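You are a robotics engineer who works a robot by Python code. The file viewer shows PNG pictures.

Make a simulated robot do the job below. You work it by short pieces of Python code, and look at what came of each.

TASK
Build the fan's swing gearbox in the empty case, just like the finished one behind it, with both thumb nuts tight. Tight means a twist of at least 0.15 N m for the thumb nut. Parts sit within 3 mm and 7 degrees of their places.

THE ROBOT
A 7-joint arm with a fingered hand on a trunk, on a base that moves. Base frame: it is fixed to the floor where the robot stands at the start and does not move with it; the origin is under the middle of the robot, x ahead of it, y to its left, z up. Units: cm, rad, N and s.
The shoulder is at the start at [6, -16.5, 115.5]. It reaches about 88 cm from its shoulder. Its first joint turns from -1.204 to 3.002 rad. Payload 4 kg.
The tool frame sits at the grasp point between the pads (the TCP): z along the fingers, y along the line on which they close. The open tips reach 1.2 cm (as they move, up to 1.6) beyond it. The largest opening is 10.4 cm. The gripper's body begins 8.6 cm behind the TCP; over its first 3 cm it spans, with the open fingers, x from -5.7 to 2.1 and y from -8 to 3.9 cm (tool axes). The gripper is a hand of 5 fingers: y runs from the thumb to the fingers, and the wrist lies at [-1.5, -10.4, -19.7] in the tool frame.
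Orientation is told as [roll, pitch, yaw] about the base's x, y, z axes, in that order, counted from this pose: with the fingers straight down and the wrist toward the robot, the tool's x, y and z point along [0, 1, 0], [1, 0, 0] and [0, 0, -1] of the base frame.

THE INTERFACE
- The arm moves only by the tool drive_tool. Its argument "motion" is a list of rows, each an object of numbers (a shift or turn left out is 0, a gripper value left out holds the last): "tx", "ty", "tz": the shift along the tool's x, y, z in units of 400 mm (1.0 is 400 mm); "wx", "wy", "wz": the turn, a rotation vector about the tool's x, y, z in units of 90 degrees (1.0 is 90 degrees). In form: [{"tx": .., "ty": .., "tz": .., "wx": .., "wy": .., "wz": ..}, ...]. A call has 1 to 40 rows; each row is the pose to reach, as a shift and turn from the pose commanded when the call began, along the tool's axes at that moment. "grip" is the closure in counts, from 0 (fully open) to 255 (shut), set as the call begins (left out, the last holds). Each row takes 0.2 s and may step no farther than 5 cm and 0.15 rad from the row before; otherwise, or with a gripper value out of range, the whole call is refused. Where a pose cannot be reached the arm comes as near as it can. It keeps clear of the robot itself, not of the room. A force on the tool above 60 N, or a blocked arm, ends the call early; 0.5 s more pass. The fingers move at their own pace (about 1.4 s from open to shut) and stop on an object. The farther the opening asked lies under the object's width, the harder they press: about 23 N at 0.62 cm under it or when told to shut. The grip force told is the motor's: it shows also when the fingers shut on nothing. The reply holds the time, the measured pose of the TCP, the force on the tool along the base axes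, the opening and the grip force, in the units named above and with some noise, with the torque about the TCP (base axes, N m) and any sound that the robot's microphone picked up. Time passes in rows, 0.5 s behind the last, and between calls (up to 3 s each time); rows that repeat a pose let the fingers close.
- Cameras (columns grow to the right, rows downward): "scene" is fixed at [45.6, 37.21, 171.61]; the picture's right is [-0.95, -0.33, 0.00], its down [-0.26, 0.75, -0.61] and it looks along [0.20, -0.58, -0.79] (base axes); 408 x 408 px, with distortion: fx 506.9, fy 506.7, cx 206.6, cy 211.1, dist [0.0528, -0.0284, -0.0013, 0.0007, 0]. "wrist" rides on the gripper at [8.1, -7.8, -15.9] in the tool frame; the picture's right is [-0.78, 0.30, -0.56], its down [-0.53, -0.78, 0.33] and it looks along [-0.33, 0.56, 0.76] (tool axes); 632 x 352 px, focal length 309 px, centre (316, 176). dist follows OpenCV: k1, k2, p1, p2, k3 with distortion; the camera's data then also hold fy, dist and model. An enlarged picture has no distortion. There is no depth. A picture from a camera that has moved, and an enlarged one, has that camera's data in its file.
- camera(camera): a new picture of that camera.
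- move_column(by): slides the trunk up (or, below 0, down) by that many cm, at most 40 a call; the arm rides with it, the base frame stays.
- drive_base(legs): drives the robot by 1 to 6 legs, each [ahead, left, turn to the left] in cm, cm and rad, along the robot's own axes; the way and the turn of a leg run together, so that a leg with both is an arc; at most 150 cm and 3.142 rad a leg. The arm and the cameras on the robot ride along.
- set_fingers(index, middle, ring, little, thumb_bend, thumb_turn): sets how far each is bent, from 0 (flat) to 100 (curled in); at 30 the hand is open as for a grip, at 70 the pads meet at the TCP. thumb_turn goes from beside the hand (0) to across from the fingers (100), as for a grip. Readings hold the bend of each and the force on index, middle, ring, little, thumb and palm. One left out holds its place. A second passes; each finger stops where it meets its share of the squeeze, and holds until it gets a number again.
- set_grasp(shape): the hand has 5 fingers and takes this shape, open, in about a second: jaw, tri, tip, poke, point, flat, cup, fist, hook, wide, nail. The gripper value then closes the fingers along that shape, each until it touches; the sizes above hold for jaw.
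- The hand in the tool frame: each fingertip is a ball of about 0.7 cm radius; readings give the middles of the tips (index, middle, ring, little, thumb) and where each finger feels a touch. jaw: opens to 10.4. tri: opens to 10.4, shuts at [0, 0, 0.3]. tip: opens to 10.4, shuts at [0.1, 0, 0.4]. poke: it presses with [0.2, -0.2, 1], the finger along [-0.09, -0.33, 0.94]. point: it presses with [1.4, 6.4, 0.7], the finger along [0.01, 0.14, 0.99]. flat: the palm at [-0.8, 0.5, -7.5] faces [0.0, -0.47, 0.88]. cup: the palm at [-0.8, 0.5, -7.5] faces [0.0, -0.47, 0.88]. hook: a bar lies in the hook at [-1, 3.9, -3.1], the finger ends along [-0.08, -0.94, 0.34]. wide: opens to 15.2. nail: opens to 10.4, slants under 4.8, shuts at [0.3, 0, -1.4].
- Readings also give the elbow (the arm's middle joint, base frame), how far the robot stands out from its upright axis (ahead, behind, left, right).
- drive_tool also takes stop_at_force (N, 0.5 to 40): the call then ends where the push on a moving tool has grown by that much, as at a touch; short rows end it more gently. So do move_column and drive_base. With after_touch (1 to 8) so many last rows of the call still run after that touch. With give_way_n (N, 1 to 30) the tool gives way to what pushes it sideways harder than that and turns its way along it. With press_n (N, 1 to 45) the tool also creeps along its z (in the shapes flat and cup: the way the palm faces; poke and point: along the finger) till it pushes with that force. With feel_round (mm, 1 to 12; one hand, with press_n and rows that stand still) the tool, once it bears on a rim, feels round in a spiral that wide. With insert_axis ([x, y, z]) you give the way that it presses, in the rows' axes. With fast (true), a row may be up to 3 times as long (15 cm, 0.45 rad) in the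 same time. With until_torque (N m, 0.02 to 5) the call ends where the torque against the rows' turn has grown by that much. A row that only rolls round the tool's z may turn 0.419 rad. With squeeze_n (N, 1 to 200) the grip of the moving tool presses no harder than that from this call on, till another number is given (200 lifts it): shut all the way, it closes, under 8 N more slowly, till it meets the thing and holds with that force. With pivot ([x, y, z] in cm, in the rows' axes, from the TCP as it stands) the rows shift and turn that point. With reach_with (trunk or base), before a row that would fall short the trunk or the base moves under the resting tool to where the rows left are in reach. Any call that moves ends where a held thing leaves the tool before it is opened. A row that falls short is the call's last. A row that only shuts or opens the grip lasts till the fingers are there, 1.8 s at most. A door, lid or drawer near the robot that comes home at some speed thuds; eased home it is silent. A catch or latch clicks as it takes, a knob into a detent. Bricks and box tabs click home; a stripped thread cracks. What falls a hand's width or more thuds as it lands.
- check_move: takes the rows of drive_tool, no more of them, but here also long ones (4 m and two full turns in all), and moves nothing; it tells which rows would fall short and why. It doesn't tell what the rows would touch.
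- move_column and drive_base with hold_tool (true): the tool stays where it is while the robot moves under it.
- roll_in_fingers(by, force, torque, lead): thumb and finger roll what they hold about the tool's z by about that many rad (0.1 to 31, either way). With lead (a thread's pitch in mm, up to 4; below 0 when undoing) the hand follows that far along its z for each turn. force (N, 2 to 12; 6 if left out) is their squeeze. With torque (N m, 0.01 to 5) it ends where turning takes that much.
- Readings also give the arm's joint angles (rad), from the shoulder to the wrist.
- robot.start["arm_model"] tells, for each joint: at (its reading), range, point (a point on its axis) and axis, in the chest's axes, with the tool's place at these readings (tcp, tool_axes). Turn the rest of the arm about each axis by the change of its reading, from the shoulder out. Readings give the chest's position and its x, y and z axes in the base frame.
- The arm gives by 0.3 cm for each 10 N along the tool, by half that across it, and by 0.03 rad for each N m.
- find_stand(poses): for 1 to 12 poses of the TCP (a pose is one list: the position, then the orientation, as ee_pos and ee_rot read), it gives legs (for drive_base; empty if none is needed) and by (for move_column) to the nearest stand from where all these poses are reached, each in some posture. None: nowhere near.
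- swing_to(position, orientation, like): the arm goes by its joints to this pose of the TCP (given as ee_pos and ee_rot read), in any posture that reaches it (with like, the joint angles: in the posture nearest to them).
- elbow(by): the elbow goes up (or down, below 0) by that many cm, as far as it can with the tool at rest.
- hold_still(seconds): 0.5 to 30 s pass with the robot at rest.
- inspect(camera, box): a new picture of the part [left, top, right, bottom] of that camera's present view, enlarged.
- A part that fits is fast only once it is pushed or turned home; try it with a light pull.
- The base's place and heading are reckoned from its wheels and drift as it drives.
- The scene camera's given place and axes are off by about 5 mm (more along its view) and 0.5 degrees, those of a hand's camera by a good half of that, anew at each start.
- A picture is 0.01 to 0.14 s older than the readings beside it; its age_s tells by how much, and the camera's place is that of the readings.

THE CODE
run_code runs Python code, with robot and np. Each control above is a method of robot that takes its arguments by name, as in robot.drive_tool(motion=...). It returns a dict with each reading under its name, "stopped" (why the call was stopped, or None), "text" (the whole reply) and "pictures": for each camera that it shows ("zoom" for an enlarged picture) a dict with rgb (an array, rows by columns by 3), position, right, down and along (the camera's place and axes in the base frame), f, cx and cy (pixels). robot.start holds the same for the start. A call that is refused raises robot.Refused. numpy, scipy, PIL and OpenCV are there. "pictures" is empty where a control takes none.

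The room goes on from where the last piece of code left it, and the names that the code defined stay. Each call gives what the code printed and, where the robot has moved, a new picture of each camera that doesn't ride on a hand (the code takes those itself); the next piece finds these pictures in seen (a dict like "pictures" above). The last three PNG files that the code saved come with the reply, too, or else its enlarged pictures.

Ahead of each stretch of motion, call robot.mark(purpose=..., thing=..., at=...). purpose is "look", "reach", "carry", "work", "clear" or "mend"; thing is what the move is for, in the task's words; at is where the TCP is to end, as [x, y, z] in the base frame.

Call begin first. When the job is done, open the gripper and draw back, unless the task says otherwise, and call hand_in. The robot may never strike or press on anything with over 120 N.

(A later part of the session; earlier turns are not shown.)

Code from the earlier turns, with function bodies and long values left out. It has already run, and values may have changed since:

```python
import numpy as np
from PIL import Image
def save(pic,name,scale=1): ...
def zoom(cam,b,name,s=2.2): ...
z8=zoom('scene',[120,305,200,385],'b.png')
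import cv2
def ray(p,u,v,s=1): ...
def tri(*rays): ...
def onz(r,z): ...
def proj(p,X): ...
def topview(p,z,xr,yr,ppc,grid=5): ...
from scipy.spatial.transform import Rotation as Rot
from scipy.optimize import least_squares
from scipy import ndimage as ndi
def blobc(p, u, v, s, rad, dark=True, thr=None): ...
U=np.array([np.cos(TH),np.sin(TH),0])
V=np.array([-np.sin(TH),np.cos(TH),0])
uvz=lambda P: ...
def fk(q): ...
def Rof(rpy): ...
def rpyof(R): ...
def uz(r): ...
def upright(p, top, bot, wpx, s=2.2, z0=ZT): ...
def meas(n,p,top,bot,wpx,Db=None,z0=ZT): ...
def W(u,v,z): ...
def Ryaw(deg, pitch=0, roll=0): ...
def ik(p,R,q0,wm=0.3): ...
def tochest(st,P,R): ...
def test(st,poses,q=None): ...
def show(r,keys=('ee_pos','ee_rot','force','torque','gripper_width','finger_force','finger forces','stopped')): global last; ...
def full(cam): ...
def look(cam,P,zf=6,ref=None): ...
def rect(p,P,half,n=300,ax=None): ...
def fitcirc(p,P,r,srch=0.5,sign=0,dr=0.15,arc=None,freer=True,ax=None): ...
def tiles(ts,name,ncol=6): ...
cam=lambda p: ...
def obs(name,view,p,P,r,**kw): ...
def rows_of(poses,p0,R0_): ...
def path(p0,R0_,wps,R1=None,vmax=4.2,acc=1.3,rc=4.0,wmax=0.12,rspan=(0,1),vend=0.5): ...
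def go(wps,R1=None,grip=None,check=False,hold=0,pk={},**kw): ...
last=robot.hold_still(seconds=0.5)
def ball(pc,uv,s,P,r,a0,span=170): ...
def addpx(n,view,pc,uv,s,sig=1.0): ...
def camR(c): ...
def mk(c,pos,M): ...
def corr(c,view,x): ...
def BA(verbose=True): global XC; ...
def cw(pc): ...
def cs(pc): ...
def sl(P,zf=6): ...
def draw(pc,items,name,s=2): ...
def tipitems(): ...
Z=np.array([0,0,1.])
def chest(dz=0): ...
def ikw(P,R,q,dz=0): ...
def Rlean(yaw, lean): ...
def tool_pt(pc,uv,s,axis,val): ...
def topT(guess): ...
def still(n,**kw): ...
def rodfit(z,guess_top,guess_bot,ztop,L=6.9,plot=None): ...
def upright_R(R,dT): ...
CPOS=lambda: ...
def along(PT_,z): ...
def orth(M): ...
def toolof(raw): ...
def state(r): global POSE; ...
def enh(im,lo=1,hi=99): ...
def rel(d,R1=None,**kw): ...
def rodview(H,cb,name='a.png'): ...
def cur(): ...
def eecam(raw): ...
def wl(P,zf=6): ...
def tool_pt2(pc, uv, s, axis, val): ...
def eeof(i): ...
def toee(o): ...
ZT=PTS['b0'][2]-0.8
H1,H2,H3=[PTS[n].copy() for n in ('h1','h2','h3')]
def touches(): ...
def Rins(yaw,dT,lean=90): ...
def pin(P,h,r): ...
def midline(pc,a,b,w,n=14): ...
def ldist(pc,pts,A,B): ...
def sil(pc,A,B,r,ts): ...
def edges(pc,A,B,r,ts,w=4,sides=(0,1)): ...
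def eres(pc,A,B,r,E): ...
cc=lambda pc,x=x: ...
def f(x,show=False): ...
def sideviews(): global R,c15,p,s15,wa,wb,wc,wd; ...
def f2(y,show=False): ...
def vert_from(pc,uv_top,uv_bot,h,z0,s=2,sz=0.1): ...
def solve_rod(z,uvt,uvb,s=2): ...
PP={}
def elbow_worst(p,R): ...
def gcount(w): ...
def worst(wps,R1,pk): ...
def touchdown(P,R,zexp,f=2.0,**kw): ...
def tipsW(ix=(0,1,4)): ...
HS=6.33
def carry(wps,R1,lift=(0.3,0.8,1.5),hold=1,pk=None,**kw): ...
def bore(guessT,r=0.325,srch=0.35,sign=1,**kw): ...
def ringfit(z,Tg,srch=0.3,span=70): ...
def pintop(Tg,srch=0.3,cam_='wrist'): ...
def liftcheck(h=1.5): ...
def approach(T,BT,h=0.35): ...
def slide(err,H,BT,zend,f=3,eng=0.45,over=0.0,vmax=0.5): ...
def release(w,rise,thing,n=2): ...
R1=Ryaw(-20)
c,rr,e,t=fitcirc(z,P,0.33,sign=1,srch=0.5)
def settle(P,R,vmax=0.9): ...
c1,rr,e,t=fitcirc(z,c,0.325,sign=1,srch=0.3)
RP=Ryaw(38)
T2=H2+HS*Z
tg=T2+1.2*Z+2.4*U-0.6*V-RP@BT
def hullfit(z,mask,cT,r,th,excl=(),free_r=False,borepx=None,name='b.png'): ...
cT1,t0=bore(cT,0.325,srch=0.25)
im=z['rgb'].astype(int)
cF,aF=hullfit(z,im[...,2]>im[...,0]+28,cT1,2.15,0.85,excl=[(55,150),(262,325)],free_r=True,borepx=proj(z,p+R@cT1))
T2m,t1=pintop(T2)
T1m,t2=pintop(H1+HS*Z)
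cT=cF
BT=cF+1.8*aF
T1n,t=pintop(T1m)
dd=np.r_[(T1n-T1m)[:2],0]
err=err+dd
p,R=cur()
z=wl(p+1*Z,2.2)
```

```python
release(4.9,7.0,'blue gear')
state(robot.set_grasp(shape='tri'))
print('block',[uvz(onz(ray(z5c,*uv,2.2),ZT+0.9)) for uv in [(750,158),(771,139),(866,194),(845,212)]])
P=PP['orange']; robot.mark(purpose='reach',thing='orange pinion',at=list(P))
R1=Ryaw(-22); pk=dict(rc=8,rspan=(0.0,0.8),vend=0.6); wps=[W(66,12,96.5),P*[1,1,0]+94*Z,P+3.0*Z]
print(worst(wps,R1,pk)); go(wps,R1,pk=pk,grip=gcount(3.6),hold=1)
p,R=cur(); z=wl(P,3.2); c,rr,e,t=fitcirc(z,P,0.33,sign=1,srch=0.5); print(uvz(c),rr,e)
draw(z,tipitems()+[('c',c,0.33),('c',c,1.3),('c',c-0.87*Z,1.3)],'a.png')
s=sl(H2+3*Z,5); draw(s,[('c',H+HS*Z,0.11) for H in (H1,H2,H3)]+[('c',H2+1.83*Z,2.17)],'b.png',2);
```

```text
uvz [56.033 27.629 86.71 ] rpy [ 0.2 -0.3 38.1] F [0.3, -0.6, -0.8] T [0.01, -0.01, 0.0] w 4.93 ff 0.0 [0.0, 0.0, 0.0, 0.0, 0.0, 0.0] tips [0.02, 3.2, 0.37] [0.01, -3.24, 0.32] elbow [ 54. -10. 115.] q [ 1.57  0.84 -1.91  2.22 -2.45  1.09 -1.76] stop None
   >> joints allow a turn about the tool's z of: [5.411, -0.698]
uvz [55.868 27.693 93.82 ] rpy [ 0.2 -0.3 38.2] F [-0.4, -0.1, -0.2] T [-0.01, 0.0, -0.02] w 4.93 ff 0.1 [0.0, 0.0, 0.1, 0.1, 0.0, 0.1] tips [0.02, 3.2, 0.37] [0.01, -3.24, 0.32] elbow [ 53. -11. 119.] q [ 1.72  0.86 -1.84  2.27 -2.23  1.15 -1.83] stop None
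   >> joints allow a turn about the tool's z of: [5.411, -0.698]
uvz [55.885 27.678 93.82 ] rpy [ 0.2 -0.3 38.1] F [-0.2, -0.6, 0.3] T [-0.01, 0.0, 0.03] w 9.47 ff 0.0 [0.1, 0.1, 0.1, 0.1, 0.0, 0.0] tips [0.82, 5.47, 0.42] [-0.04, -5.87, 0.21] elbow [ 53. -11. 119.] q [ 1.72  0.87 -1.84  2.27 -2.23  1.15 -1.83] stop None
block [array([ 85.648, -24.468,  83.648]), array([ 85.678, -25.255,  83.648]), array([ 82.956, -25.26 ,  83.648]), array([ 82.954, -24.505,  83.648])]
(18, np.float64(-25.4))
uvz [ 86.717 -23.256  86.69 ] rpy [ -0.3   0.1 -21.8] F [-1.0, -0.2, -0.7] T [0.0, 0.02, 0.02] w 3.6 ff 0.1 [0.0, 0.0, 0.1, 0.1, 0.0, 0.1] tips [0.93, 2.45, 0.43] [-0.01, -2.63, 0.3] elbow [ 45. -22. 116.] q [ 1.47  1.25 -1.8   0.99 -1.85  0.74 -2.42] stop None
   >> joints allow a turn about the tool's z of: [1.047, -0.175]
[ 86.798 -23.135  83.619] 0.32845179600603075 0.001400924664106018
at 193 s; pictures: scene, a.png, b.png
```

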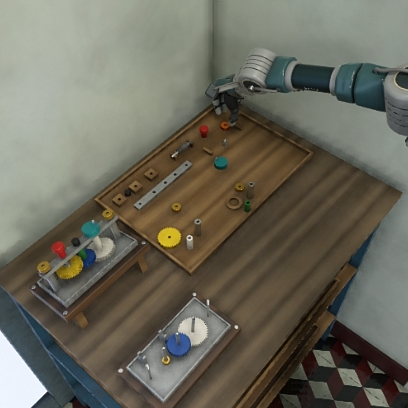

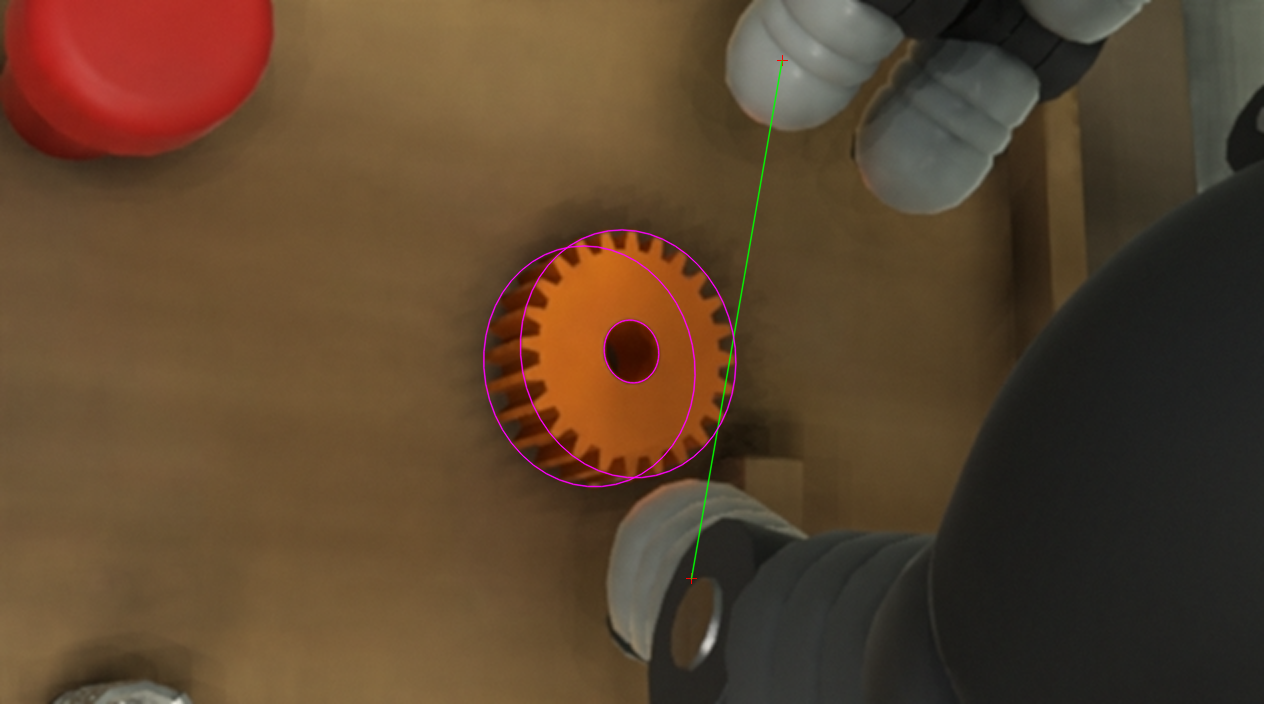

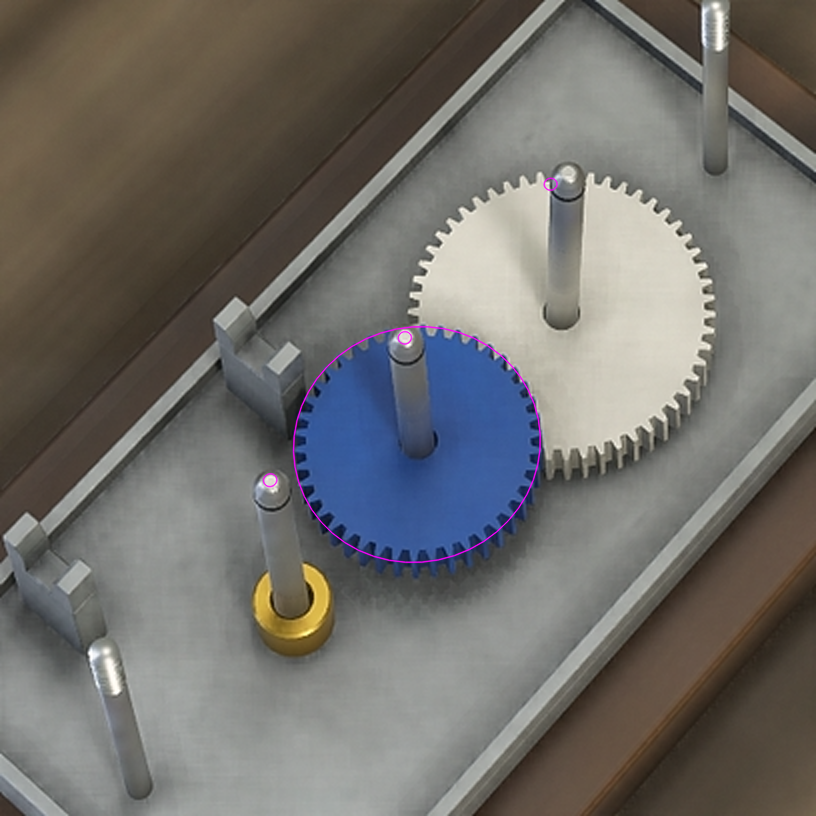

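```python
touchdown(c-R1@np.array([0.0,-0.05,0]),R1,ZT+1.2); print(tipsW())
still(6,grip=255,squeeze_n=4.5,press_n=2); print(tipsW())
p,R=cur(); cT,t0=bore(R.T@(c-p),0.328,srch=0.4)
robot.mark(purpose='carry',thing='orange pinion',at=list(H1+2.1*Z))
if liftcheck():
    BT=cT+[0,0,0.87]; RP=Ryaw(24); T1=H1+HS*Z
    tg=T1+1.5*Z+1.4*U-0.4*V-RP@BT; p,R=cur()
    carry([p+9*Z-1*U,W(72,6,96.5),W(60,27,96.5),tg],RP,lift=())
    cT1,t0=bore(cT,0.328,srch=0.25); p,R=cur(); z=wl(p+R@(cT+[0,0,0.3]),4.5); im=z['rgb'].astype(int)
    draw(z,[('c',p+R@cT1,0.328),('c',p+R@cT1,1.28),('c',p+R@(cT1+[0,0,0.87]),1.28)],'b.png')
    T1m,t1=pintop(T1); tiles([t0,t1],'a.png')
```

```text
uvz [ 87.088 -23.024  84.09 ] rpy [  0.2   0.2 -22.3] F [-0.2, 0.6, 1.1] T [0.03, 0.0, -0.03] w 3.58 ff 0.1 [0.5, 0.1, 0.0, 0.1, 0.8, 0.0] tips [0.93, 2.45, 0.43] [-0.01, -2.63, 0.3] elbow [ 46. -21. 114.] q [ 1.4   1.21 -1.8   0.93 -1.83  0.68 -2.4 ] stop stopped in row 10: the force on the tool changed by as much as was asked; the commanded pose now lies on the row's line, as far along as the tool got
   >> touch: [[1.34, 2.59, 1.22], -, -, -, [0.37, -2.87, 1.24]]
   >> joints allow a turn about the tool's z of: [1.047, -0.175]
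   >> stopped in row 10: the force on the tool changed by as much as was asked; the commanded pose now lies on the row's line, as far along as the tool got
[array([ 89.707, -23.093,  83.655]), array([ 89.054, -24.814,  83.7  ]), array([ 84.651, -22.033,  83.798])]
uvz [ 86.971 -23.135  84.05 ] rpy [  0.2   0.2 -22.3] F [-0.2, 1.1, 3.6] T [0.03, 0.01, -0.01] w 1.21 ff 4.3 [2.2, 2.9, 0.0, 0.0, 6.5, 0.0] tips [0.87, 1.13, 0.4] [0.08, -1.78, 0.4] elbow [ 46. -21. 114.] q [ 1.4   1.21 -1.8   0.93 -1.83  0.68 -2.4 ] stop None
   >> mean force: [-0.31, 0.81, 2.24]
   >> touch: [[0.65, 0.84, 0.41], [-0.54, 0.85, 0.4], -, -, [0.09, -1.48, 0.57]]
   >> joints allow a turn about the tool's z of: [1.047, -0.175]
[array([ 88.346, -22.758,  83.649]), array([ 87.963, -24.427,  83.593]), array([ 85.354, -22.383,  83.656])]
bore [-0.151 -0.049  0.431] r 0.335 e 0.002
uvz [ 87.11 -23.08  85.58] rpy [  0.2   0.1 -22.3] F [1.5, -0.3, 0.9] T [0.0, 0.02, -0.01] w 1.2 ff 4.5 [2.5, 2.9, 0.1, 0.0, 5.0, 0.0] tips [0.87, 1.13, 0.4] [0.08, -1.78, 0.4] elbow [ 46. -21. 115.] q [ 1.44  1.23 -1.79  0.96 -1.84  0.72 -2.4 ] stop None
   >> touch: [[0.55, 0.86, 0.43], [-0.5, 1.04, 0.34], -, -, [-0.09, -1.2, 0.35]]
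   >> joints allow a turn about the tool's z of: [1.047, -0.175]
uvz [56.962 30.509 93.45 ] rpy [-0.2 -0.1 24.4] F [0.4, -0.4, 0.8] T [0.03, 0.0, -0.03] w 1.21 ff 4.3 [2.8, 3.2, 0.0, 0.0, 5.2, 0.0] tips [0.87, 1.13, 0.4] [0.0, -1.69, 0.25] elbow [ 54.  -6. 115.] q [ 1.46  0.71 -1.61  2.18 -2.35  1.46 -1.66] stop None
   >> touch: [[0.57, 0.76, 0.4], [-0.5, 0.9, 0.44], -, -, [-0.12, -1.19, 0.38]]
   >> joints allow a turn about the tool's z of: [5.061, -0.873]
bore [-0.137 -0.022  0.431] r 0.334 e 0.001
top [55.817 30.922 90.857] score 62
at 205 s; pictures: scene, b.png, a.png
```

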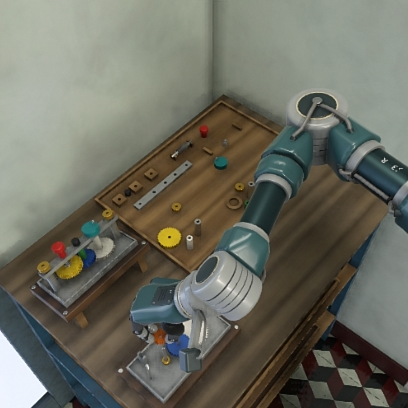

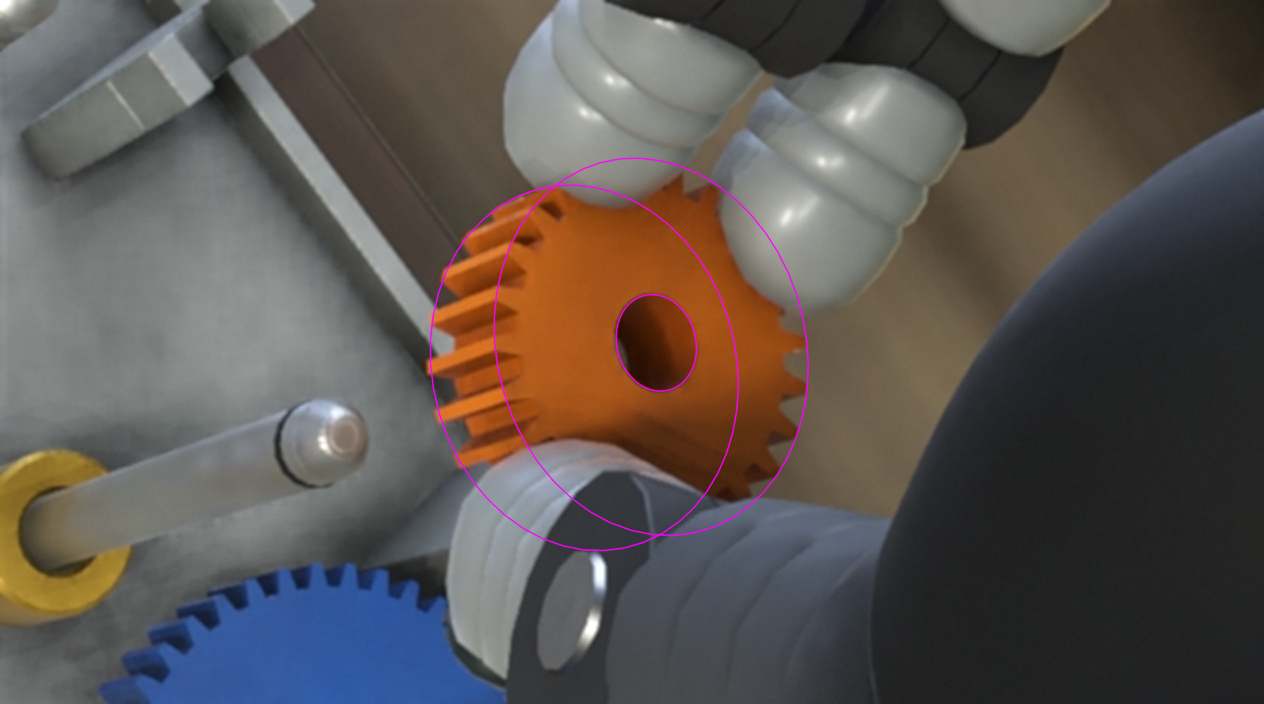

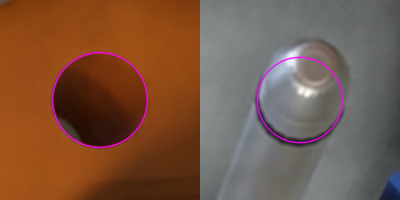

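```python
cT=along(cT1,0.3); BT=cT+[0,0,0.87]
err=approach(T1m,BT)
if np.hypot(*err[:2])<0.25: slide(err,T1m,BT,H1[2]+0.9+0.12,f=2.5)
p,R=cur(); z=wl(p+1*Z,2.4); draw(z,tipitems()+[('c',T1m,0.11),('c',p+R@cT,0.33)],'a.png');
```

```text
uvz [55.795 31.125 92.38 ] rpy [-0.2 -0.1 24.4] F [1.2, 0.4, 0.0] T [-0.01, 0.04, 0.0] w 1.21 ff 4.5 [2.8, 3.2, 0.0, 0.0, 5.3, 0.1] tips [0.87, 1.13, 0.4] [0.0, -1.69, 0.25] elbow [ 55.  -5. 114.] q [ 1.44  0.69 -1.62  2.19 -2.38  1.47 -1.62] stop None
   >> touch: [[0.67, 0.82, 0.38], [-0.5, 0.96, 0.37], -, -, [-0.07, -1.18, 0.39]]
   >> joints allow a turn about the tool's z of: [5.061, -1.047]
to go [ 0.065 -0.101 -0.354]
uvz [55.7   31.066 86.83 ] rpy [-0.2 -0.1 24.4] F [-0.2, 0.3, 2.0] T [0.0, -0.01, 0.03] w 1.24 ff 4.3 [3.1, 3.0, 0.0, 0.1, 5.4, 0.1] tips [0.87, 1.13, 0.4] [0.09, -1.73, 0.32] elbow [ 54.  -5. 111.] q [ 1.34  0.68 -1.7   2.15 -2.53  1.41 -1.59] stop stopped in row 14: the force on the tool changed by as much as was asked; the commanded pose now lies on the row's line, as far along as the tool got
   >> touch: [[0.69, 0.83, 0.47], [-0.48, 1.0, 0.39], -, -, [0.04, -1.22, 0.25]]
   >> joints allow a turn about the tool's z of: [5.061, -1.047]
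   >> stopped in row 14: the force on the tool changed by as much as was asked; the commanded pose now lies on the row's line, as far along as the tool got
part bottom over floor 1.13, aimed 1.02
at 210 s; pictures: scene, a.png
```

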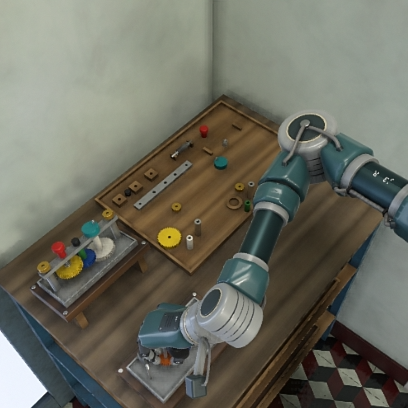

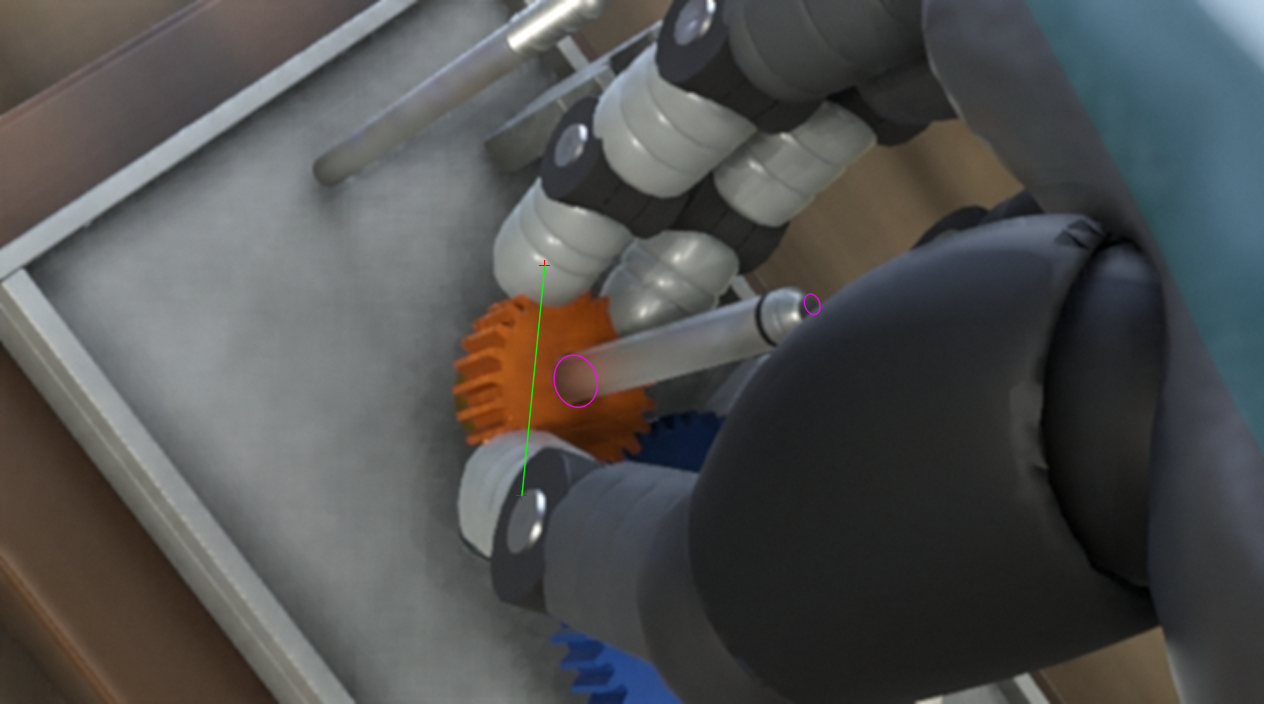

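```python
release(3.0,6.6,'orange pinion')
z8c=cs(z8)
def vtop(pc,top,base,z0,s=2.2):
    Pb=onz(ray(pc,*base,s),z0); o,d=ray(pc,*top,s); t=((Pb[:2]-o[:2])@d[:2])/(d[:2]@d[:2]); return o+t*d,Pb
for n,tp_,bs,cn in [('right',(501,363),(513,433),[(487,349),(510,325),(524,339),(501,363),(429,300),(452,276),(466,288),(443,313)]),('left',(267,606),(284,671),[(254,592),(279,567),(292,581),(267,606),(194,540),(219,515),(233,529),(208,554)])]:
    T_,Pb=vtop(z8c,tp_,bs,H1[2]); print(n,'h',T_[2]-H1[2],uvz(Pb-H1)); print([np.round(uvz(onz(ray(z8c,*k,2.2),T_[2])-H1)[:2],2) for k in cn])
T_,Pb=vtop(z5c,(117,529),(122,570),ZT); print('wood h',T_[2]-ZT,uvz(Pb))
print([np.round(uvz(onz(ray(z5c,*k,2.2),T_[2])),2) for k in [(102,515),(117,529),(134,515),(119,502),(57,489),(73,476),(240,341),(256,328),(286,370),(301,382),(318,368),(302,357)]])
for h in (1.1,1.3): print(h,[uvz(onz(ray(z5c,*k,2.2),ZT+h)) for k in [(75,522),(302,342),(124,482),(254,381)]])
```

```text
uvz [55.542 30.757 86.96 ] rpy [-0.1 -0.4 24.3] F [-9.2, -4.8, 5.1] T [0.12, -0.19, 0.02] w 3.11 ff 0.1 [10.7, 0.1, 0.0, 0.0, 0.0, 0.0] tips [0.8, 2.06, 0.42] [-0.03, -2.39, 0.33] elbow [ 54.  -5. 111.] q [ 1.34  0.68 -1.7   2.15 -2.53  1.41 -1.59] stop None
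   >> touch: [[1.31, 3.38, -0.65], -, -, -, -]
   >> joints allow a turn about the tool's z of: [5.061, -1.047]
uvz [55.908 30.976 93.58 ] rpy [-0.2 -0.2 24.2] F [-0.9, 0.4, -0.2] T [-0.01, 0.03, 0.02] w 3.15 ff 0.1 [0.0, 0.0, 0.0, 0.0, 0.0, 0.0] tips [1.0, 2.23, 0.38] [0.01, -2.29, 0.31] elbow [ 55.  -6. 115.] q [ 1.46  0.69 -1.6   2.2  -2.35  1.49 -1.63] stop None
   >> joints allow a turn about the tool's z of: [5.061, -0.873]
right h 2.7970717169787207 [ 2.357 -2.354  0.   ]
[array([ 2.69, -2.37]), array([ 2.69, -2.9 ]), array([ 2.36, -2.88]), array([ 2.36, -2.35]), array([ 3.95, -2.37]), array([ 3.96, -2.9 ]), array([ 3.65, -2.9 ]), array([ 3.63, -2.35])]
left h 2.7538107918173154 [2.379 2.841 0.   ]
[array([2.68, 2.81]), array([2.67, 2.28]), array([2.36, 2.3 ]), array([2.38, 2.83]), array([3.97, 2.83]), array([3.97, 2.29]), array([3.64, 2.31]), array([3.65, 2.84])]
wood h 1.2773349126312183 [88.398 -6.664 82.748]
[array([88.94, -6.72, 84.03]), array([88.43, -6.63, 84.03]), array([88.43, -7.17, 84.03]), array([88.93, -7.23, 84.03]), array([90.19, -6.65, 84.03]), array([90.19, -7.15, 84.03]), array([ 90.2 , -12.46,  84.03]), array([ 90.2 , -12.98,  84.03]), array([ 88.85, -12.46,  84.03]), array([ 88.36, -12.4 ,  84.03]), array([ 88.37, -12.96,  84.03]), array([ 88.85, -12.98,  84.03])]
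1.1 [array([89.361, -6.316, 83.848]), array([ 89.276, -13.447,  83.848]), array([89.366, -7.848, 83.848]), array([ 89.275, -11.887,  83.848])]
1.3 [array([89.224, -6.186, 84.048]), array([ 89.139, -13.302,  84.048]), array([89.229, -7.715, 84.048]), array([ 89.139, -11.745,  84.048])]
at 213 s; pictures: scene
```

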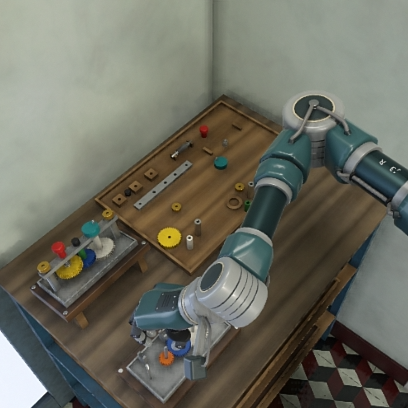

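```python
WC=W(89.29,-9.83,ZT+1.2); robot.mark(purpose='reach',thing='worm',at=list(WC))
R1=Ryaw(0); pk=dict(rc=8,rspan=(0.0,0.8),vend=0.6); wps=[W(66,14,96.5),WC*[1,1,0]+94*Z,WC+3.2*Z]
go(wps+[WC+0.3*Z],R1,pk=pk,check=True)
go(wps,R1,pk=pk,grip=gcount(2.8),hold=1); print(last['fingertips'])
p,R=cur(); z=wl(WC,2.6); draw(z,tipitems()+[('l',[WC-3.55*V,WC+3.55*V]),('p',WC+2.0*V),('p',WC-2.0*V)],'a.png'); wz_=z
s=sl(H2+3*Z,5); draw(s,[('c',H+HS*Z,0.11) for H in (H1,H2,H3)]+[('c',H1+1.8*Z,1.28)],'b.png',2);
```

```text
17 every row is in reach
fingertips at the last pose, as now bent (base frame): [[81.7, -41.8, 83.8], [81.1, -43.5, 83.8], [77.8, -43.9, 89.8], [77.3, -44.9, 90.4], [77.2, -41.0, 83.9]]
uvz [89.048 -9.828 86.94 ] rpy [-0.1  0.1 -0.2] F [0.4, 0.4, 0.4] T [-0.01, -0.02, 0.03] w 2.85 ff 0.0 [0.1, 0.0, 0.0, 0.0, 0.1, 0.1] tips [0.9, 2.11, 0.41] [-0.01, -2.21, 0.29] elbow [ 48. -19. 114.] q [ 1.4   1.13 -1.63  1.07 -1.82  0.74 -2.67] stop None
   >> joints allow a turn about the tool's z of: [1.396, 0.0]
[[0.9, 2.11, 0.41], [-0.9, 2.07, 0.41], [-2.52, -0.65, -5.5], [-3.64, -0.81, -6.2], [-0.01, -2.21, 0.29]]
at 217 s; pictures: scene, a.png, b.png
```

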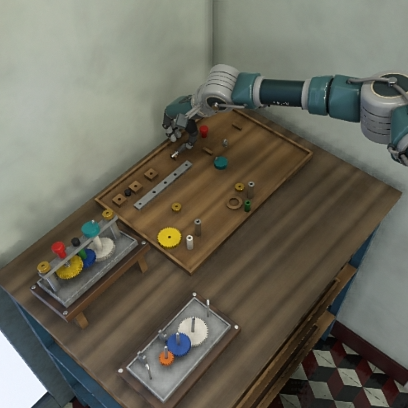

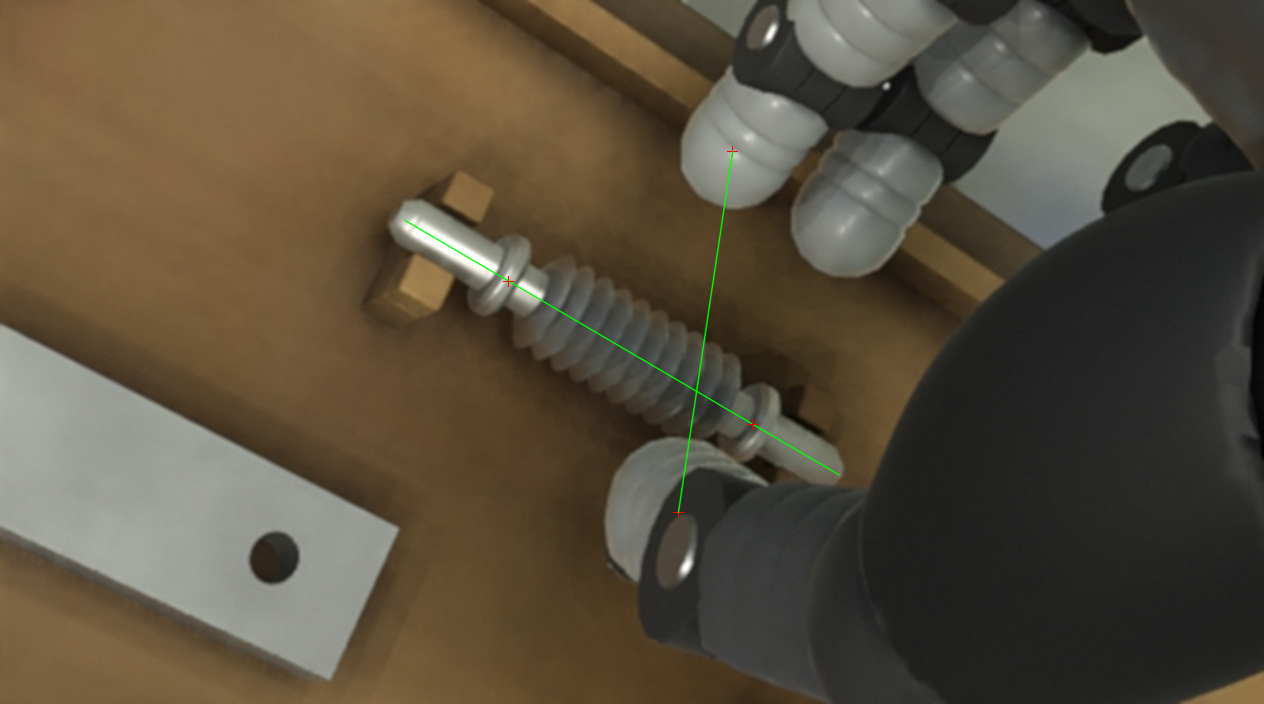

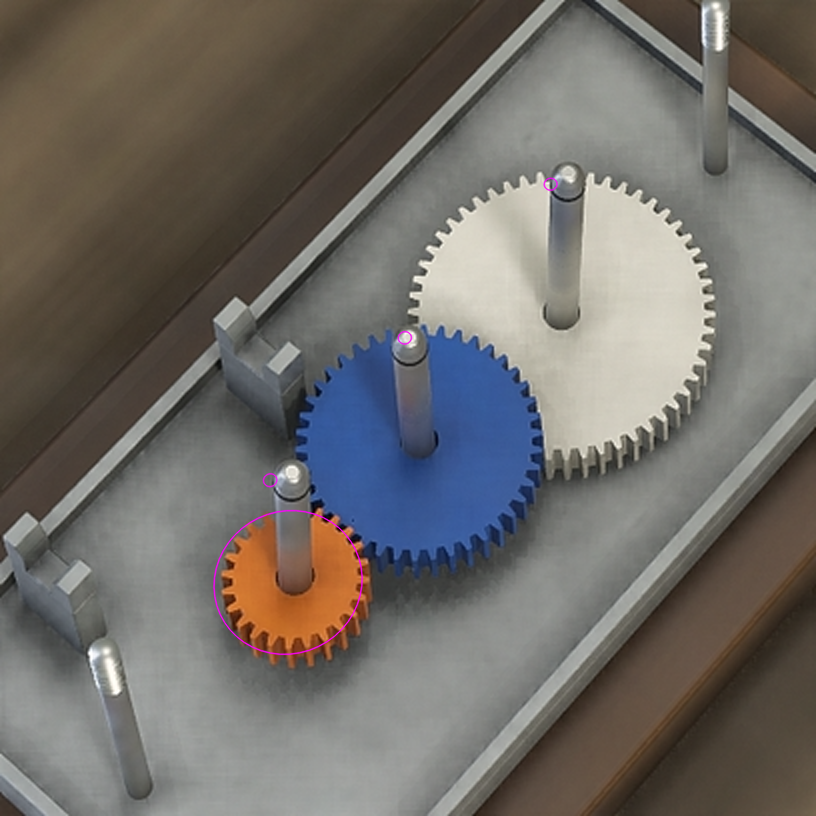

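```python
print(last['text'])
print(uvz(WC))
z=wl(WC,2.5); draw(z,[('l',[WC-3.55*U,WC+3.55*U]),('l',[WC-3.55*V,WC+3.55*V],(255,0,0))]+tipitems(),'a.png',s=2)
z2=sl(H2+2*Z+1.5*U,4); Image.fromarray(z2['rgb']).resize((816,816),Image.BICUBIC).save('b.png')
```

```text
t: 217.3
ee_pos: [79.25, -41.78, 86.94]
ee_rot: [-0.001, 0.001, -0.378]
force: [0.4, 0.4, 0.4]
torque: [-0.01, -0.02, 0.03]
gripper_width: 2.85
finger_force: 0.0
shape: tri
bend: [59.0, 59.0, 95.0, 96.0, 59.0, 100.0]
finger forces: [0.1, 0.0, 0.0, 0.0, 0.1, 0.1]
fingertips: [[0.9, 2.11, 0.41], [-0.9, 2.07, 0.41], [-2.52, -0.65, -5.5], [-3.64, -0.81, -6.2], [-0.01, -2.21, 0.29]]
joint angles: [1.395, 1.131, -1.628, 1.068, -1.819, 0.742, -2.674]
elbow: [37.81, -34.99, 114.35]
joints allow a turn about the tool's z of: [1.396, 0.0]
trunk travel left (down, up): [-67.3, 23.7]
robot x, y, heading: [15.39, 11.59, 0.006]
stands out: [69.0, 24.0, 24.0, 60.1]
chest position: [15.74, 10.74, 117.12]
chest axes: [[1.0, 0.0059, -0.0025], [-0.0059, 1.0, 0.0042], [0.0025, -0.0042, 1.0]]
[89.29  -9.83  83.948]
at 217 s; pictures: a.png, b.png
```

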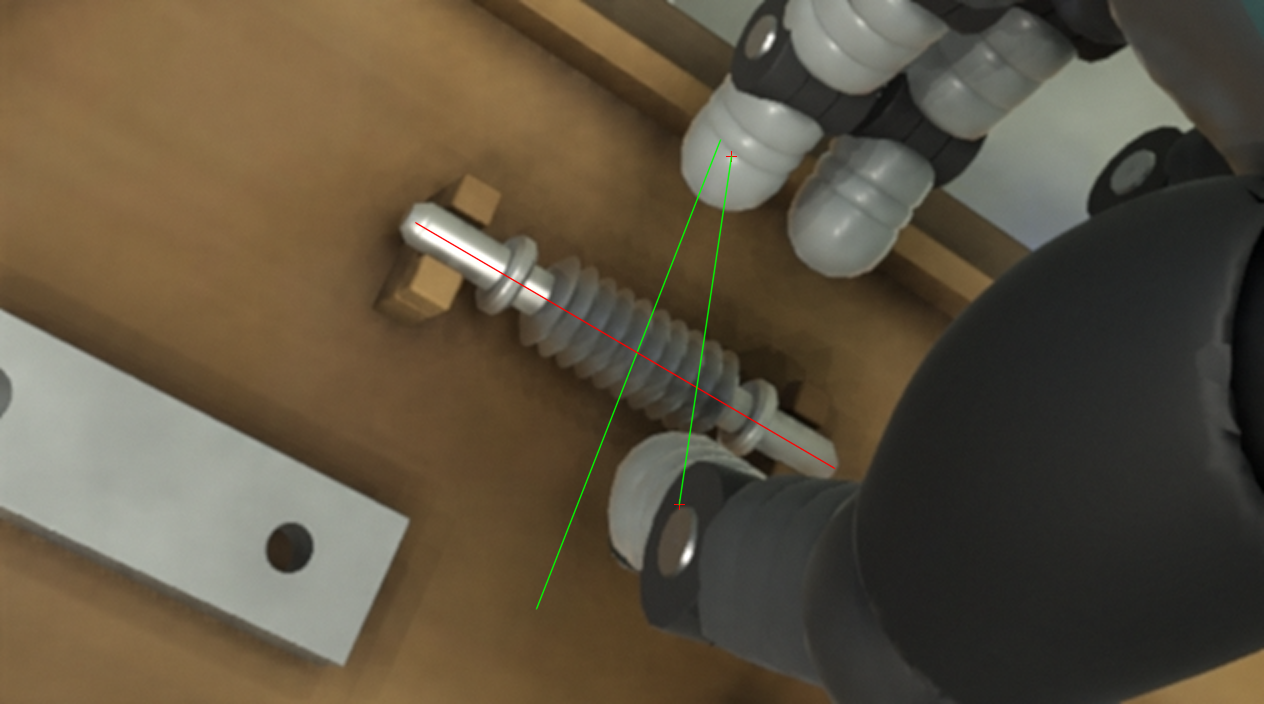

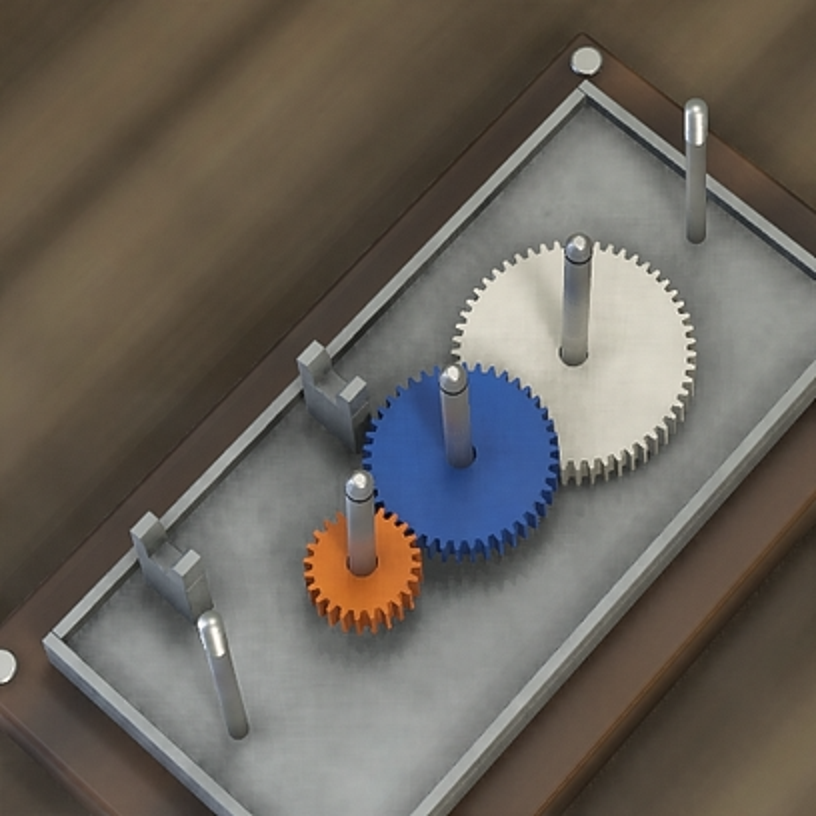

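```python
print('rim',uvz(onz(ray(z,970,320,2),ZT)),uvz(onz(ray(z,700,118,2),ZT)))
R=Ryaw(0); P=W(89.35,-9.80,84.35)
robot.mark(purpose='reach',thing='worm',at=list(P))
settle(P,R); print(uvz(cur()[0]),last['force'],last['finger forces'])
z=wl(WC,2.5); draw(z,[('l',[WC-3.55*V,WC+3.55*V],(255,0,0))]+tipitems(),'a.png',s=2)
```

```text
rim [ 93.305 -15.871  82.748] [93.692 -9.897 82.748]
uvz [89.418 -9.703 84.43 ] rpy [0.  0.2 0. ] F [-0.2, 0.0, 1.0] T [-0.01, -0.02, 0.04] w 2.85 ff 0.0 [0.1, 0.1, 0.0, 0.0, 0.0, 0.0] tips [0.9, 2.11, 0.41] [-0.01, -2.21, 0.29] elbow [ 49. -18. 113.] q [ 1.35  1.09 -1.63  1.01 -1.8   0.69 -2.69] stop None
   >> joints allow a turn about the tool's z of: [1.396, 0.0]
[89.418 -9.703 84.43 ] [-0.2, 0.0, 1.0] [0.1, 0.1, 0.0, 0.0, 0.0, 0.0]
at 219 s; pictures: scene, a.png
```

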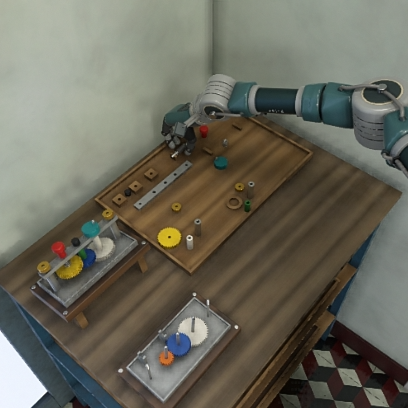

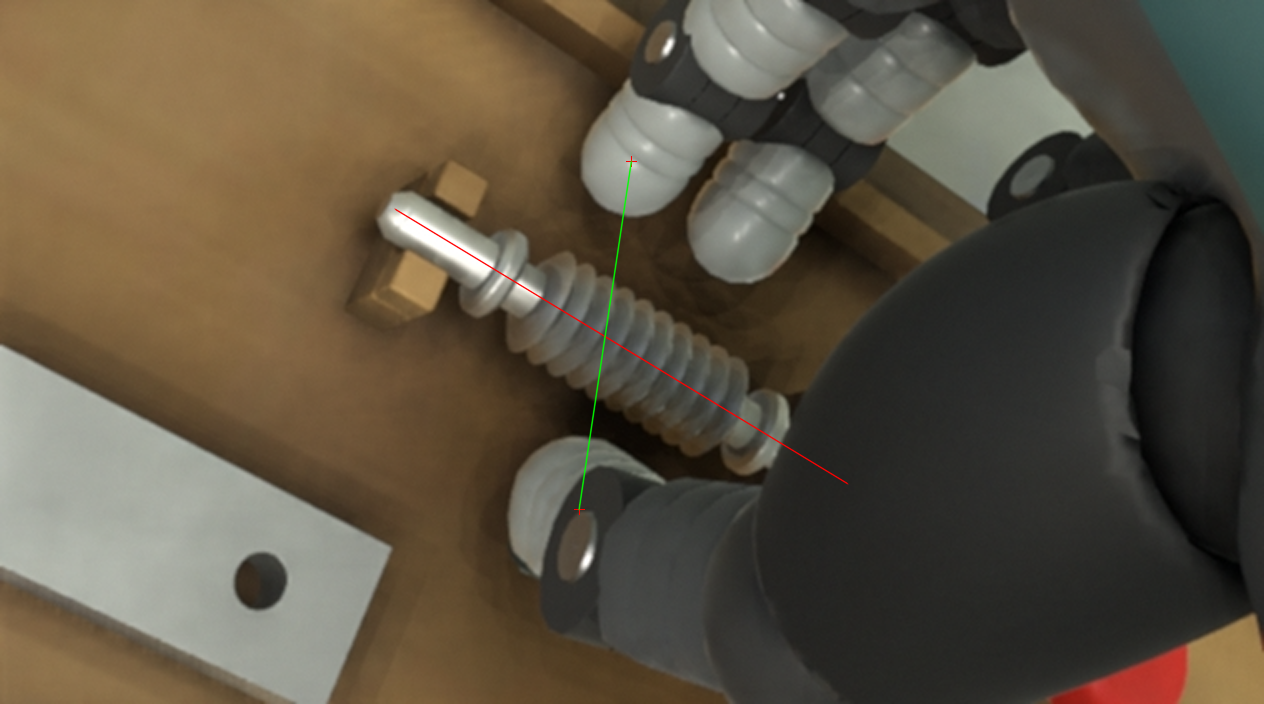

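```python
p,R=cur(); a=p-0.12*Z-0.05*U
state(robot.drive_tool(motion=rows_of([(a,R)]*6,p,R),grip=255,squeeze_n=6))
print(last['finger forces'],last['fingertips'],last['text'].split('\n')[-6:])
robot.mark(purpose='carry',thing='worm',at=list(H1+3.16*U+2.6*Z))
print(liftcheck(1.8))
p,R=cur(); z=wl(p+R@np.array([0,0,0.4]),2.5); c=p+R@np.array([0,0,0.4]); draw(z,[('l',[c-3.55*R[:,0],c+3.55*R[:,0]],(255,0,0))]+tipitems(),'a.png',s=2)
print(last['text'])
```

```text
uvz [89.431 -9.763 84.27 ] rpy [ 0.   0.1 -0.1] F [-1.9, -0.4, 0.8] T [0.0, -0.01, -0.01] w 0.59 ff 6.3 [3.4, 2.8, 0.1, 0.0, 6.3, 0.0] tips [0.95, 1.0, 0.47] [-0.03, -1.18, 0.28] elbow [ 49. -18. 113.] q [ 1.34  1.09 -1.63  1.01 -1.8   0.69 -2.69] stop None
   >> mean force: [-0.29, 0.04, 0.18]
   >> touch: [[0.91, 0.51, 0.45], [-0.87, 0.49, 0.44], -, -, [0.07, -0.63, 0.32]]
   >> joints allow a turn about the tool's z of: [1.396, 0.0]
[3.4, 2.8, 0.1, 0.0, 6.3, 0.0] [[0.95, 1.0, 0.47], [-0.89, 1.12, 0.4], [-2.53, -0.73, -5.9], [-3.59, -0.65, -6.55], [-0.03, -1.18, 0.28]] ["joints allow a turn about the tool's z of: [1.396, 0.0]", 'trunk travel left (down, up): [-66.7, 24.3]', 'robot x, y, heading: [15.39, 11.59, 0.006]', 'stands out: [68.5, 24.0, 24.0, 60.1]', 'chest position: [15.73, 10.76, 117.12]', 'chest axes: [[1.0, 0.0059, -0.0024], [-0.0059, 1.0, 0.0041], [0.0024, -0.0041, 1.0]]']
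uvz [89.49 -9.75 86.14] rpy [ 0.   0.1 -0.1] F [0.1, -0.2, -0.1] T [-0.01, 0.01, 0.0] w 0.62 ff 6.1 [3.5, 3.0, 0.0, 0.0, 6.5, 0.1] tips [0.95, 1.02, 0.39] [-0.03, -1.18, 0.28] elbow [ 48. -18. 114.] q [ 1.37  1.11 -1.62  1.03 -1.81  0.73 -2.69] stop None
   >> touch: [[0.88, 0.52, 0.38], [-0.84, 0.5, 0.5], -, -, [0.0, -0.69, 0.3]]
   >> joints allow a turn about the tool's z of: [1.396, 0.0]
True
t: 221.3
ee_pos: [79.69, -41.87, 86.14]
ee_rot: [0.0, 0.001, -0.377]
force: [0.1, -0.2, -0.1]
torque: [-0.01, 0.01, 0.0]
gripper_width: 0.62
finger_force: 6.1
shape: tri
bend: [67.0, 68.0, 100.0, 100.0, 67.0, 100.0]
finger forces: [3.5, 3.0, 0.0, 0.0, 6.5, 0.1]
fingertips: [[0.95, 1.02, 0.39], [-0.89, 1.12, 0.4], [-2.47, -0.49, -6.49], [-3.67, -0.69, -7.0], [-0.03, -1.18, 0.28]]
touch: [[0.88, 0.52, 0.38], [-0.84, 0.5, 0.5], -, -, [0.0, -0.69, 0.3]]
joint angles: [1.374, 1.11, -1.62, 1.031, -1.808, 0.726, -2.69]
elbow: [38.17, -34.87, 113.71]
joints allow a turn about the tool's z of: [1.396, 0.0]
trunk travel left (down, up): [-66.7, 24.3]
robot x, y, heading: [15.39, 11.59, 0.006]
stands out: [68.6, 24.0, 24.0, 60.1]
chest position: [15.75, 10.74, 117.12]
chest axes: [[1.0, 0.006, -0.0026], [-0.006, 1.0, 0.0042], [0.0026, -0.0042, 1.0]]
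at 221 s; pictures: scene, a.png
```

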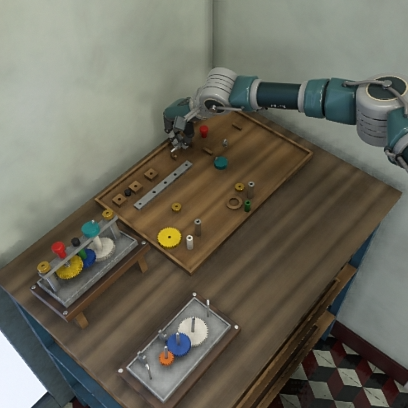

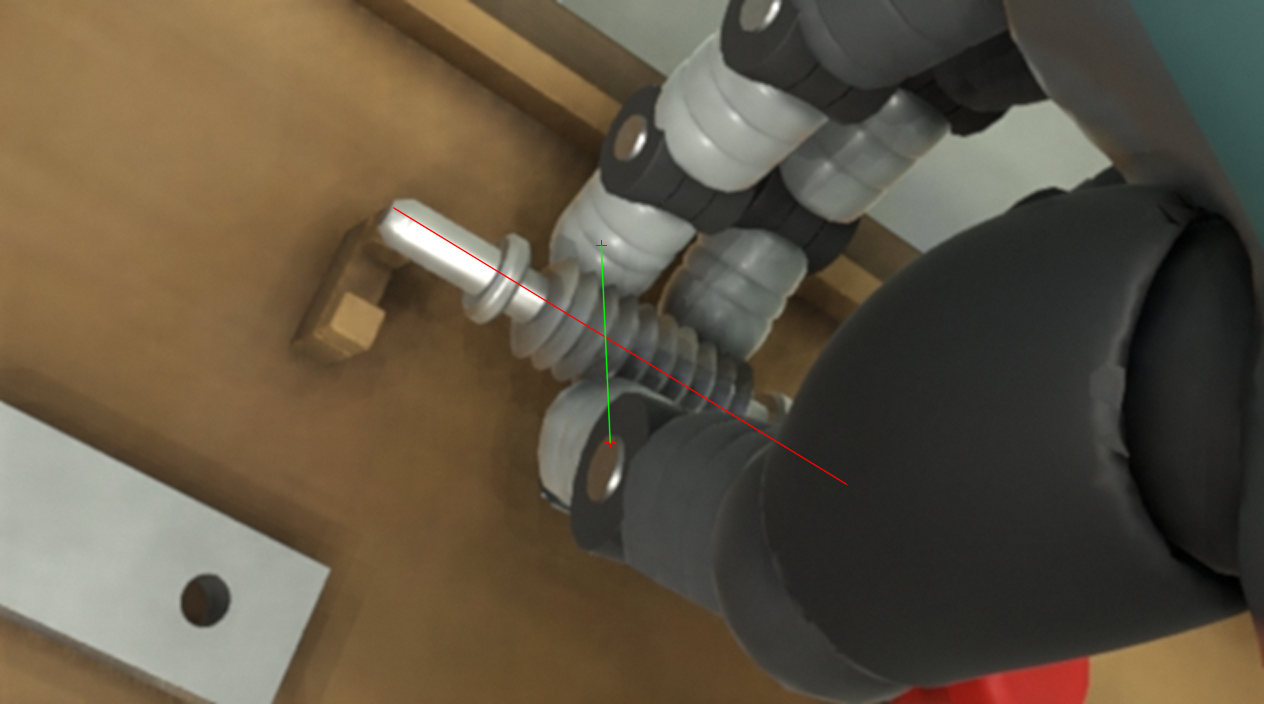

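```python
print('flange',tool_pt2(z,(497,279),2,1,-0.09),tool_pt2(z,(497,279),2,2,0.38),'end',tool_pt2(z,(400,217),2,2,0.38))
WT=np.array([0.0,-0.09,0.38])
R1=Ryaw(0,32); CW=H1+3.16*U+2.35*Z+0.05*U+0.07*V
Pend=CW+2.3*Z-R1@WT
wps=[W(86,-5,95),W(66,12,96.5),np.r_[Pend[:2],95.5],Pend]
pk=dict(rc=6,vmax=3.8,acc=0.9,vend=0.4,rspan=(0.15,0.85))
print(uvz(Pend),worst(wps,R1,pk)); go(wps,R1,pk=pk,check=True)
```

```text
flange [ 2.033 -0.09   0.4  ] [ 2.04  -0.099  0.38 ] end [ 3.43  -0.067  0.38 ]
[59.235 30.907 89.451] (20, np.float64(-21.3))
20 every row is in reach
fingertips at the last pose, as now bent (base frame): [[67.1, 7.6, 88.6], [66.4, 5.9, 88.6], [68.1, 3.5, 95.2], [67.8, 2.4, 95.7], [65.1, 7.4, 89.8]]
at 221 s; pictures: scene
```

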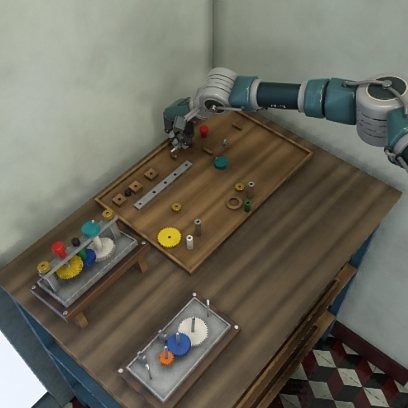

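```python
carry(wps,R1,lift=(),pk=pk)
p,R=cur(); print(last['finger forces'], uvz(p+R@WT))
c=p+R@WT
def cradle_items(H):
    it=[]
    for v0,v1 in ((2.3,2.83),(-2.9,-2.37)):
        for u0,u1 in ((3.16-0.475-0.5,3.16-0.475),(3.16+0.475,3.16+0.475+0.5)):
            it.append(('l',[H+a*U+b*V+2.78*Z for a,b in ((u0,v0),(u1,v0),(u1,v1),(u0,v1),(u0,v0))]))
    return it
z=wl(c-1*Z,2.5); draw(z,[('l',[c-3.55*R[:,0],c+3.55*R[:,0]],(255,0,0))]+cradle_items(H1),'a.png',s=2)
z2=sl(c-1*Z,6); draw(z2,[('l',[c-3.55*R[:,0],c+3.55*R[:,0]],(255,0,0))]+cradle_items(H1),'b.png',s=2)
```

```text
uvz [59.057 30.647 89.55 ] rpy [ 0.1 32.2  0.2] F [0.2, -0.7, -1.6] T [-0.02, -0.01, 0.01] w 0.67 ff 6.0 [3.5, 2.8, 0.1, 0.0, 6.0, 0.0] tips [0.95, 1.02, 0.39] [0.09, -1.15, 0.3] elbow [ 55.  -2. 115.] q [ 1.52  0.6  -1.64  1.7  -1.71  1.47 -1.65] stop None
   >> touch: [[0.87, 0.48, 0.47], [-0.74, 0.53, 0.39], -, -, [0.11, -0.75, 0.31]]
   >> joints allow a turn about the tool's z of: [1.745, -1.047]
[3.5, 2.8, 0.1, 0.0, 6.0, 0.0] [58.779 30.647 89.276]
at 226 s; pictures: scene, a.png, b.png
```

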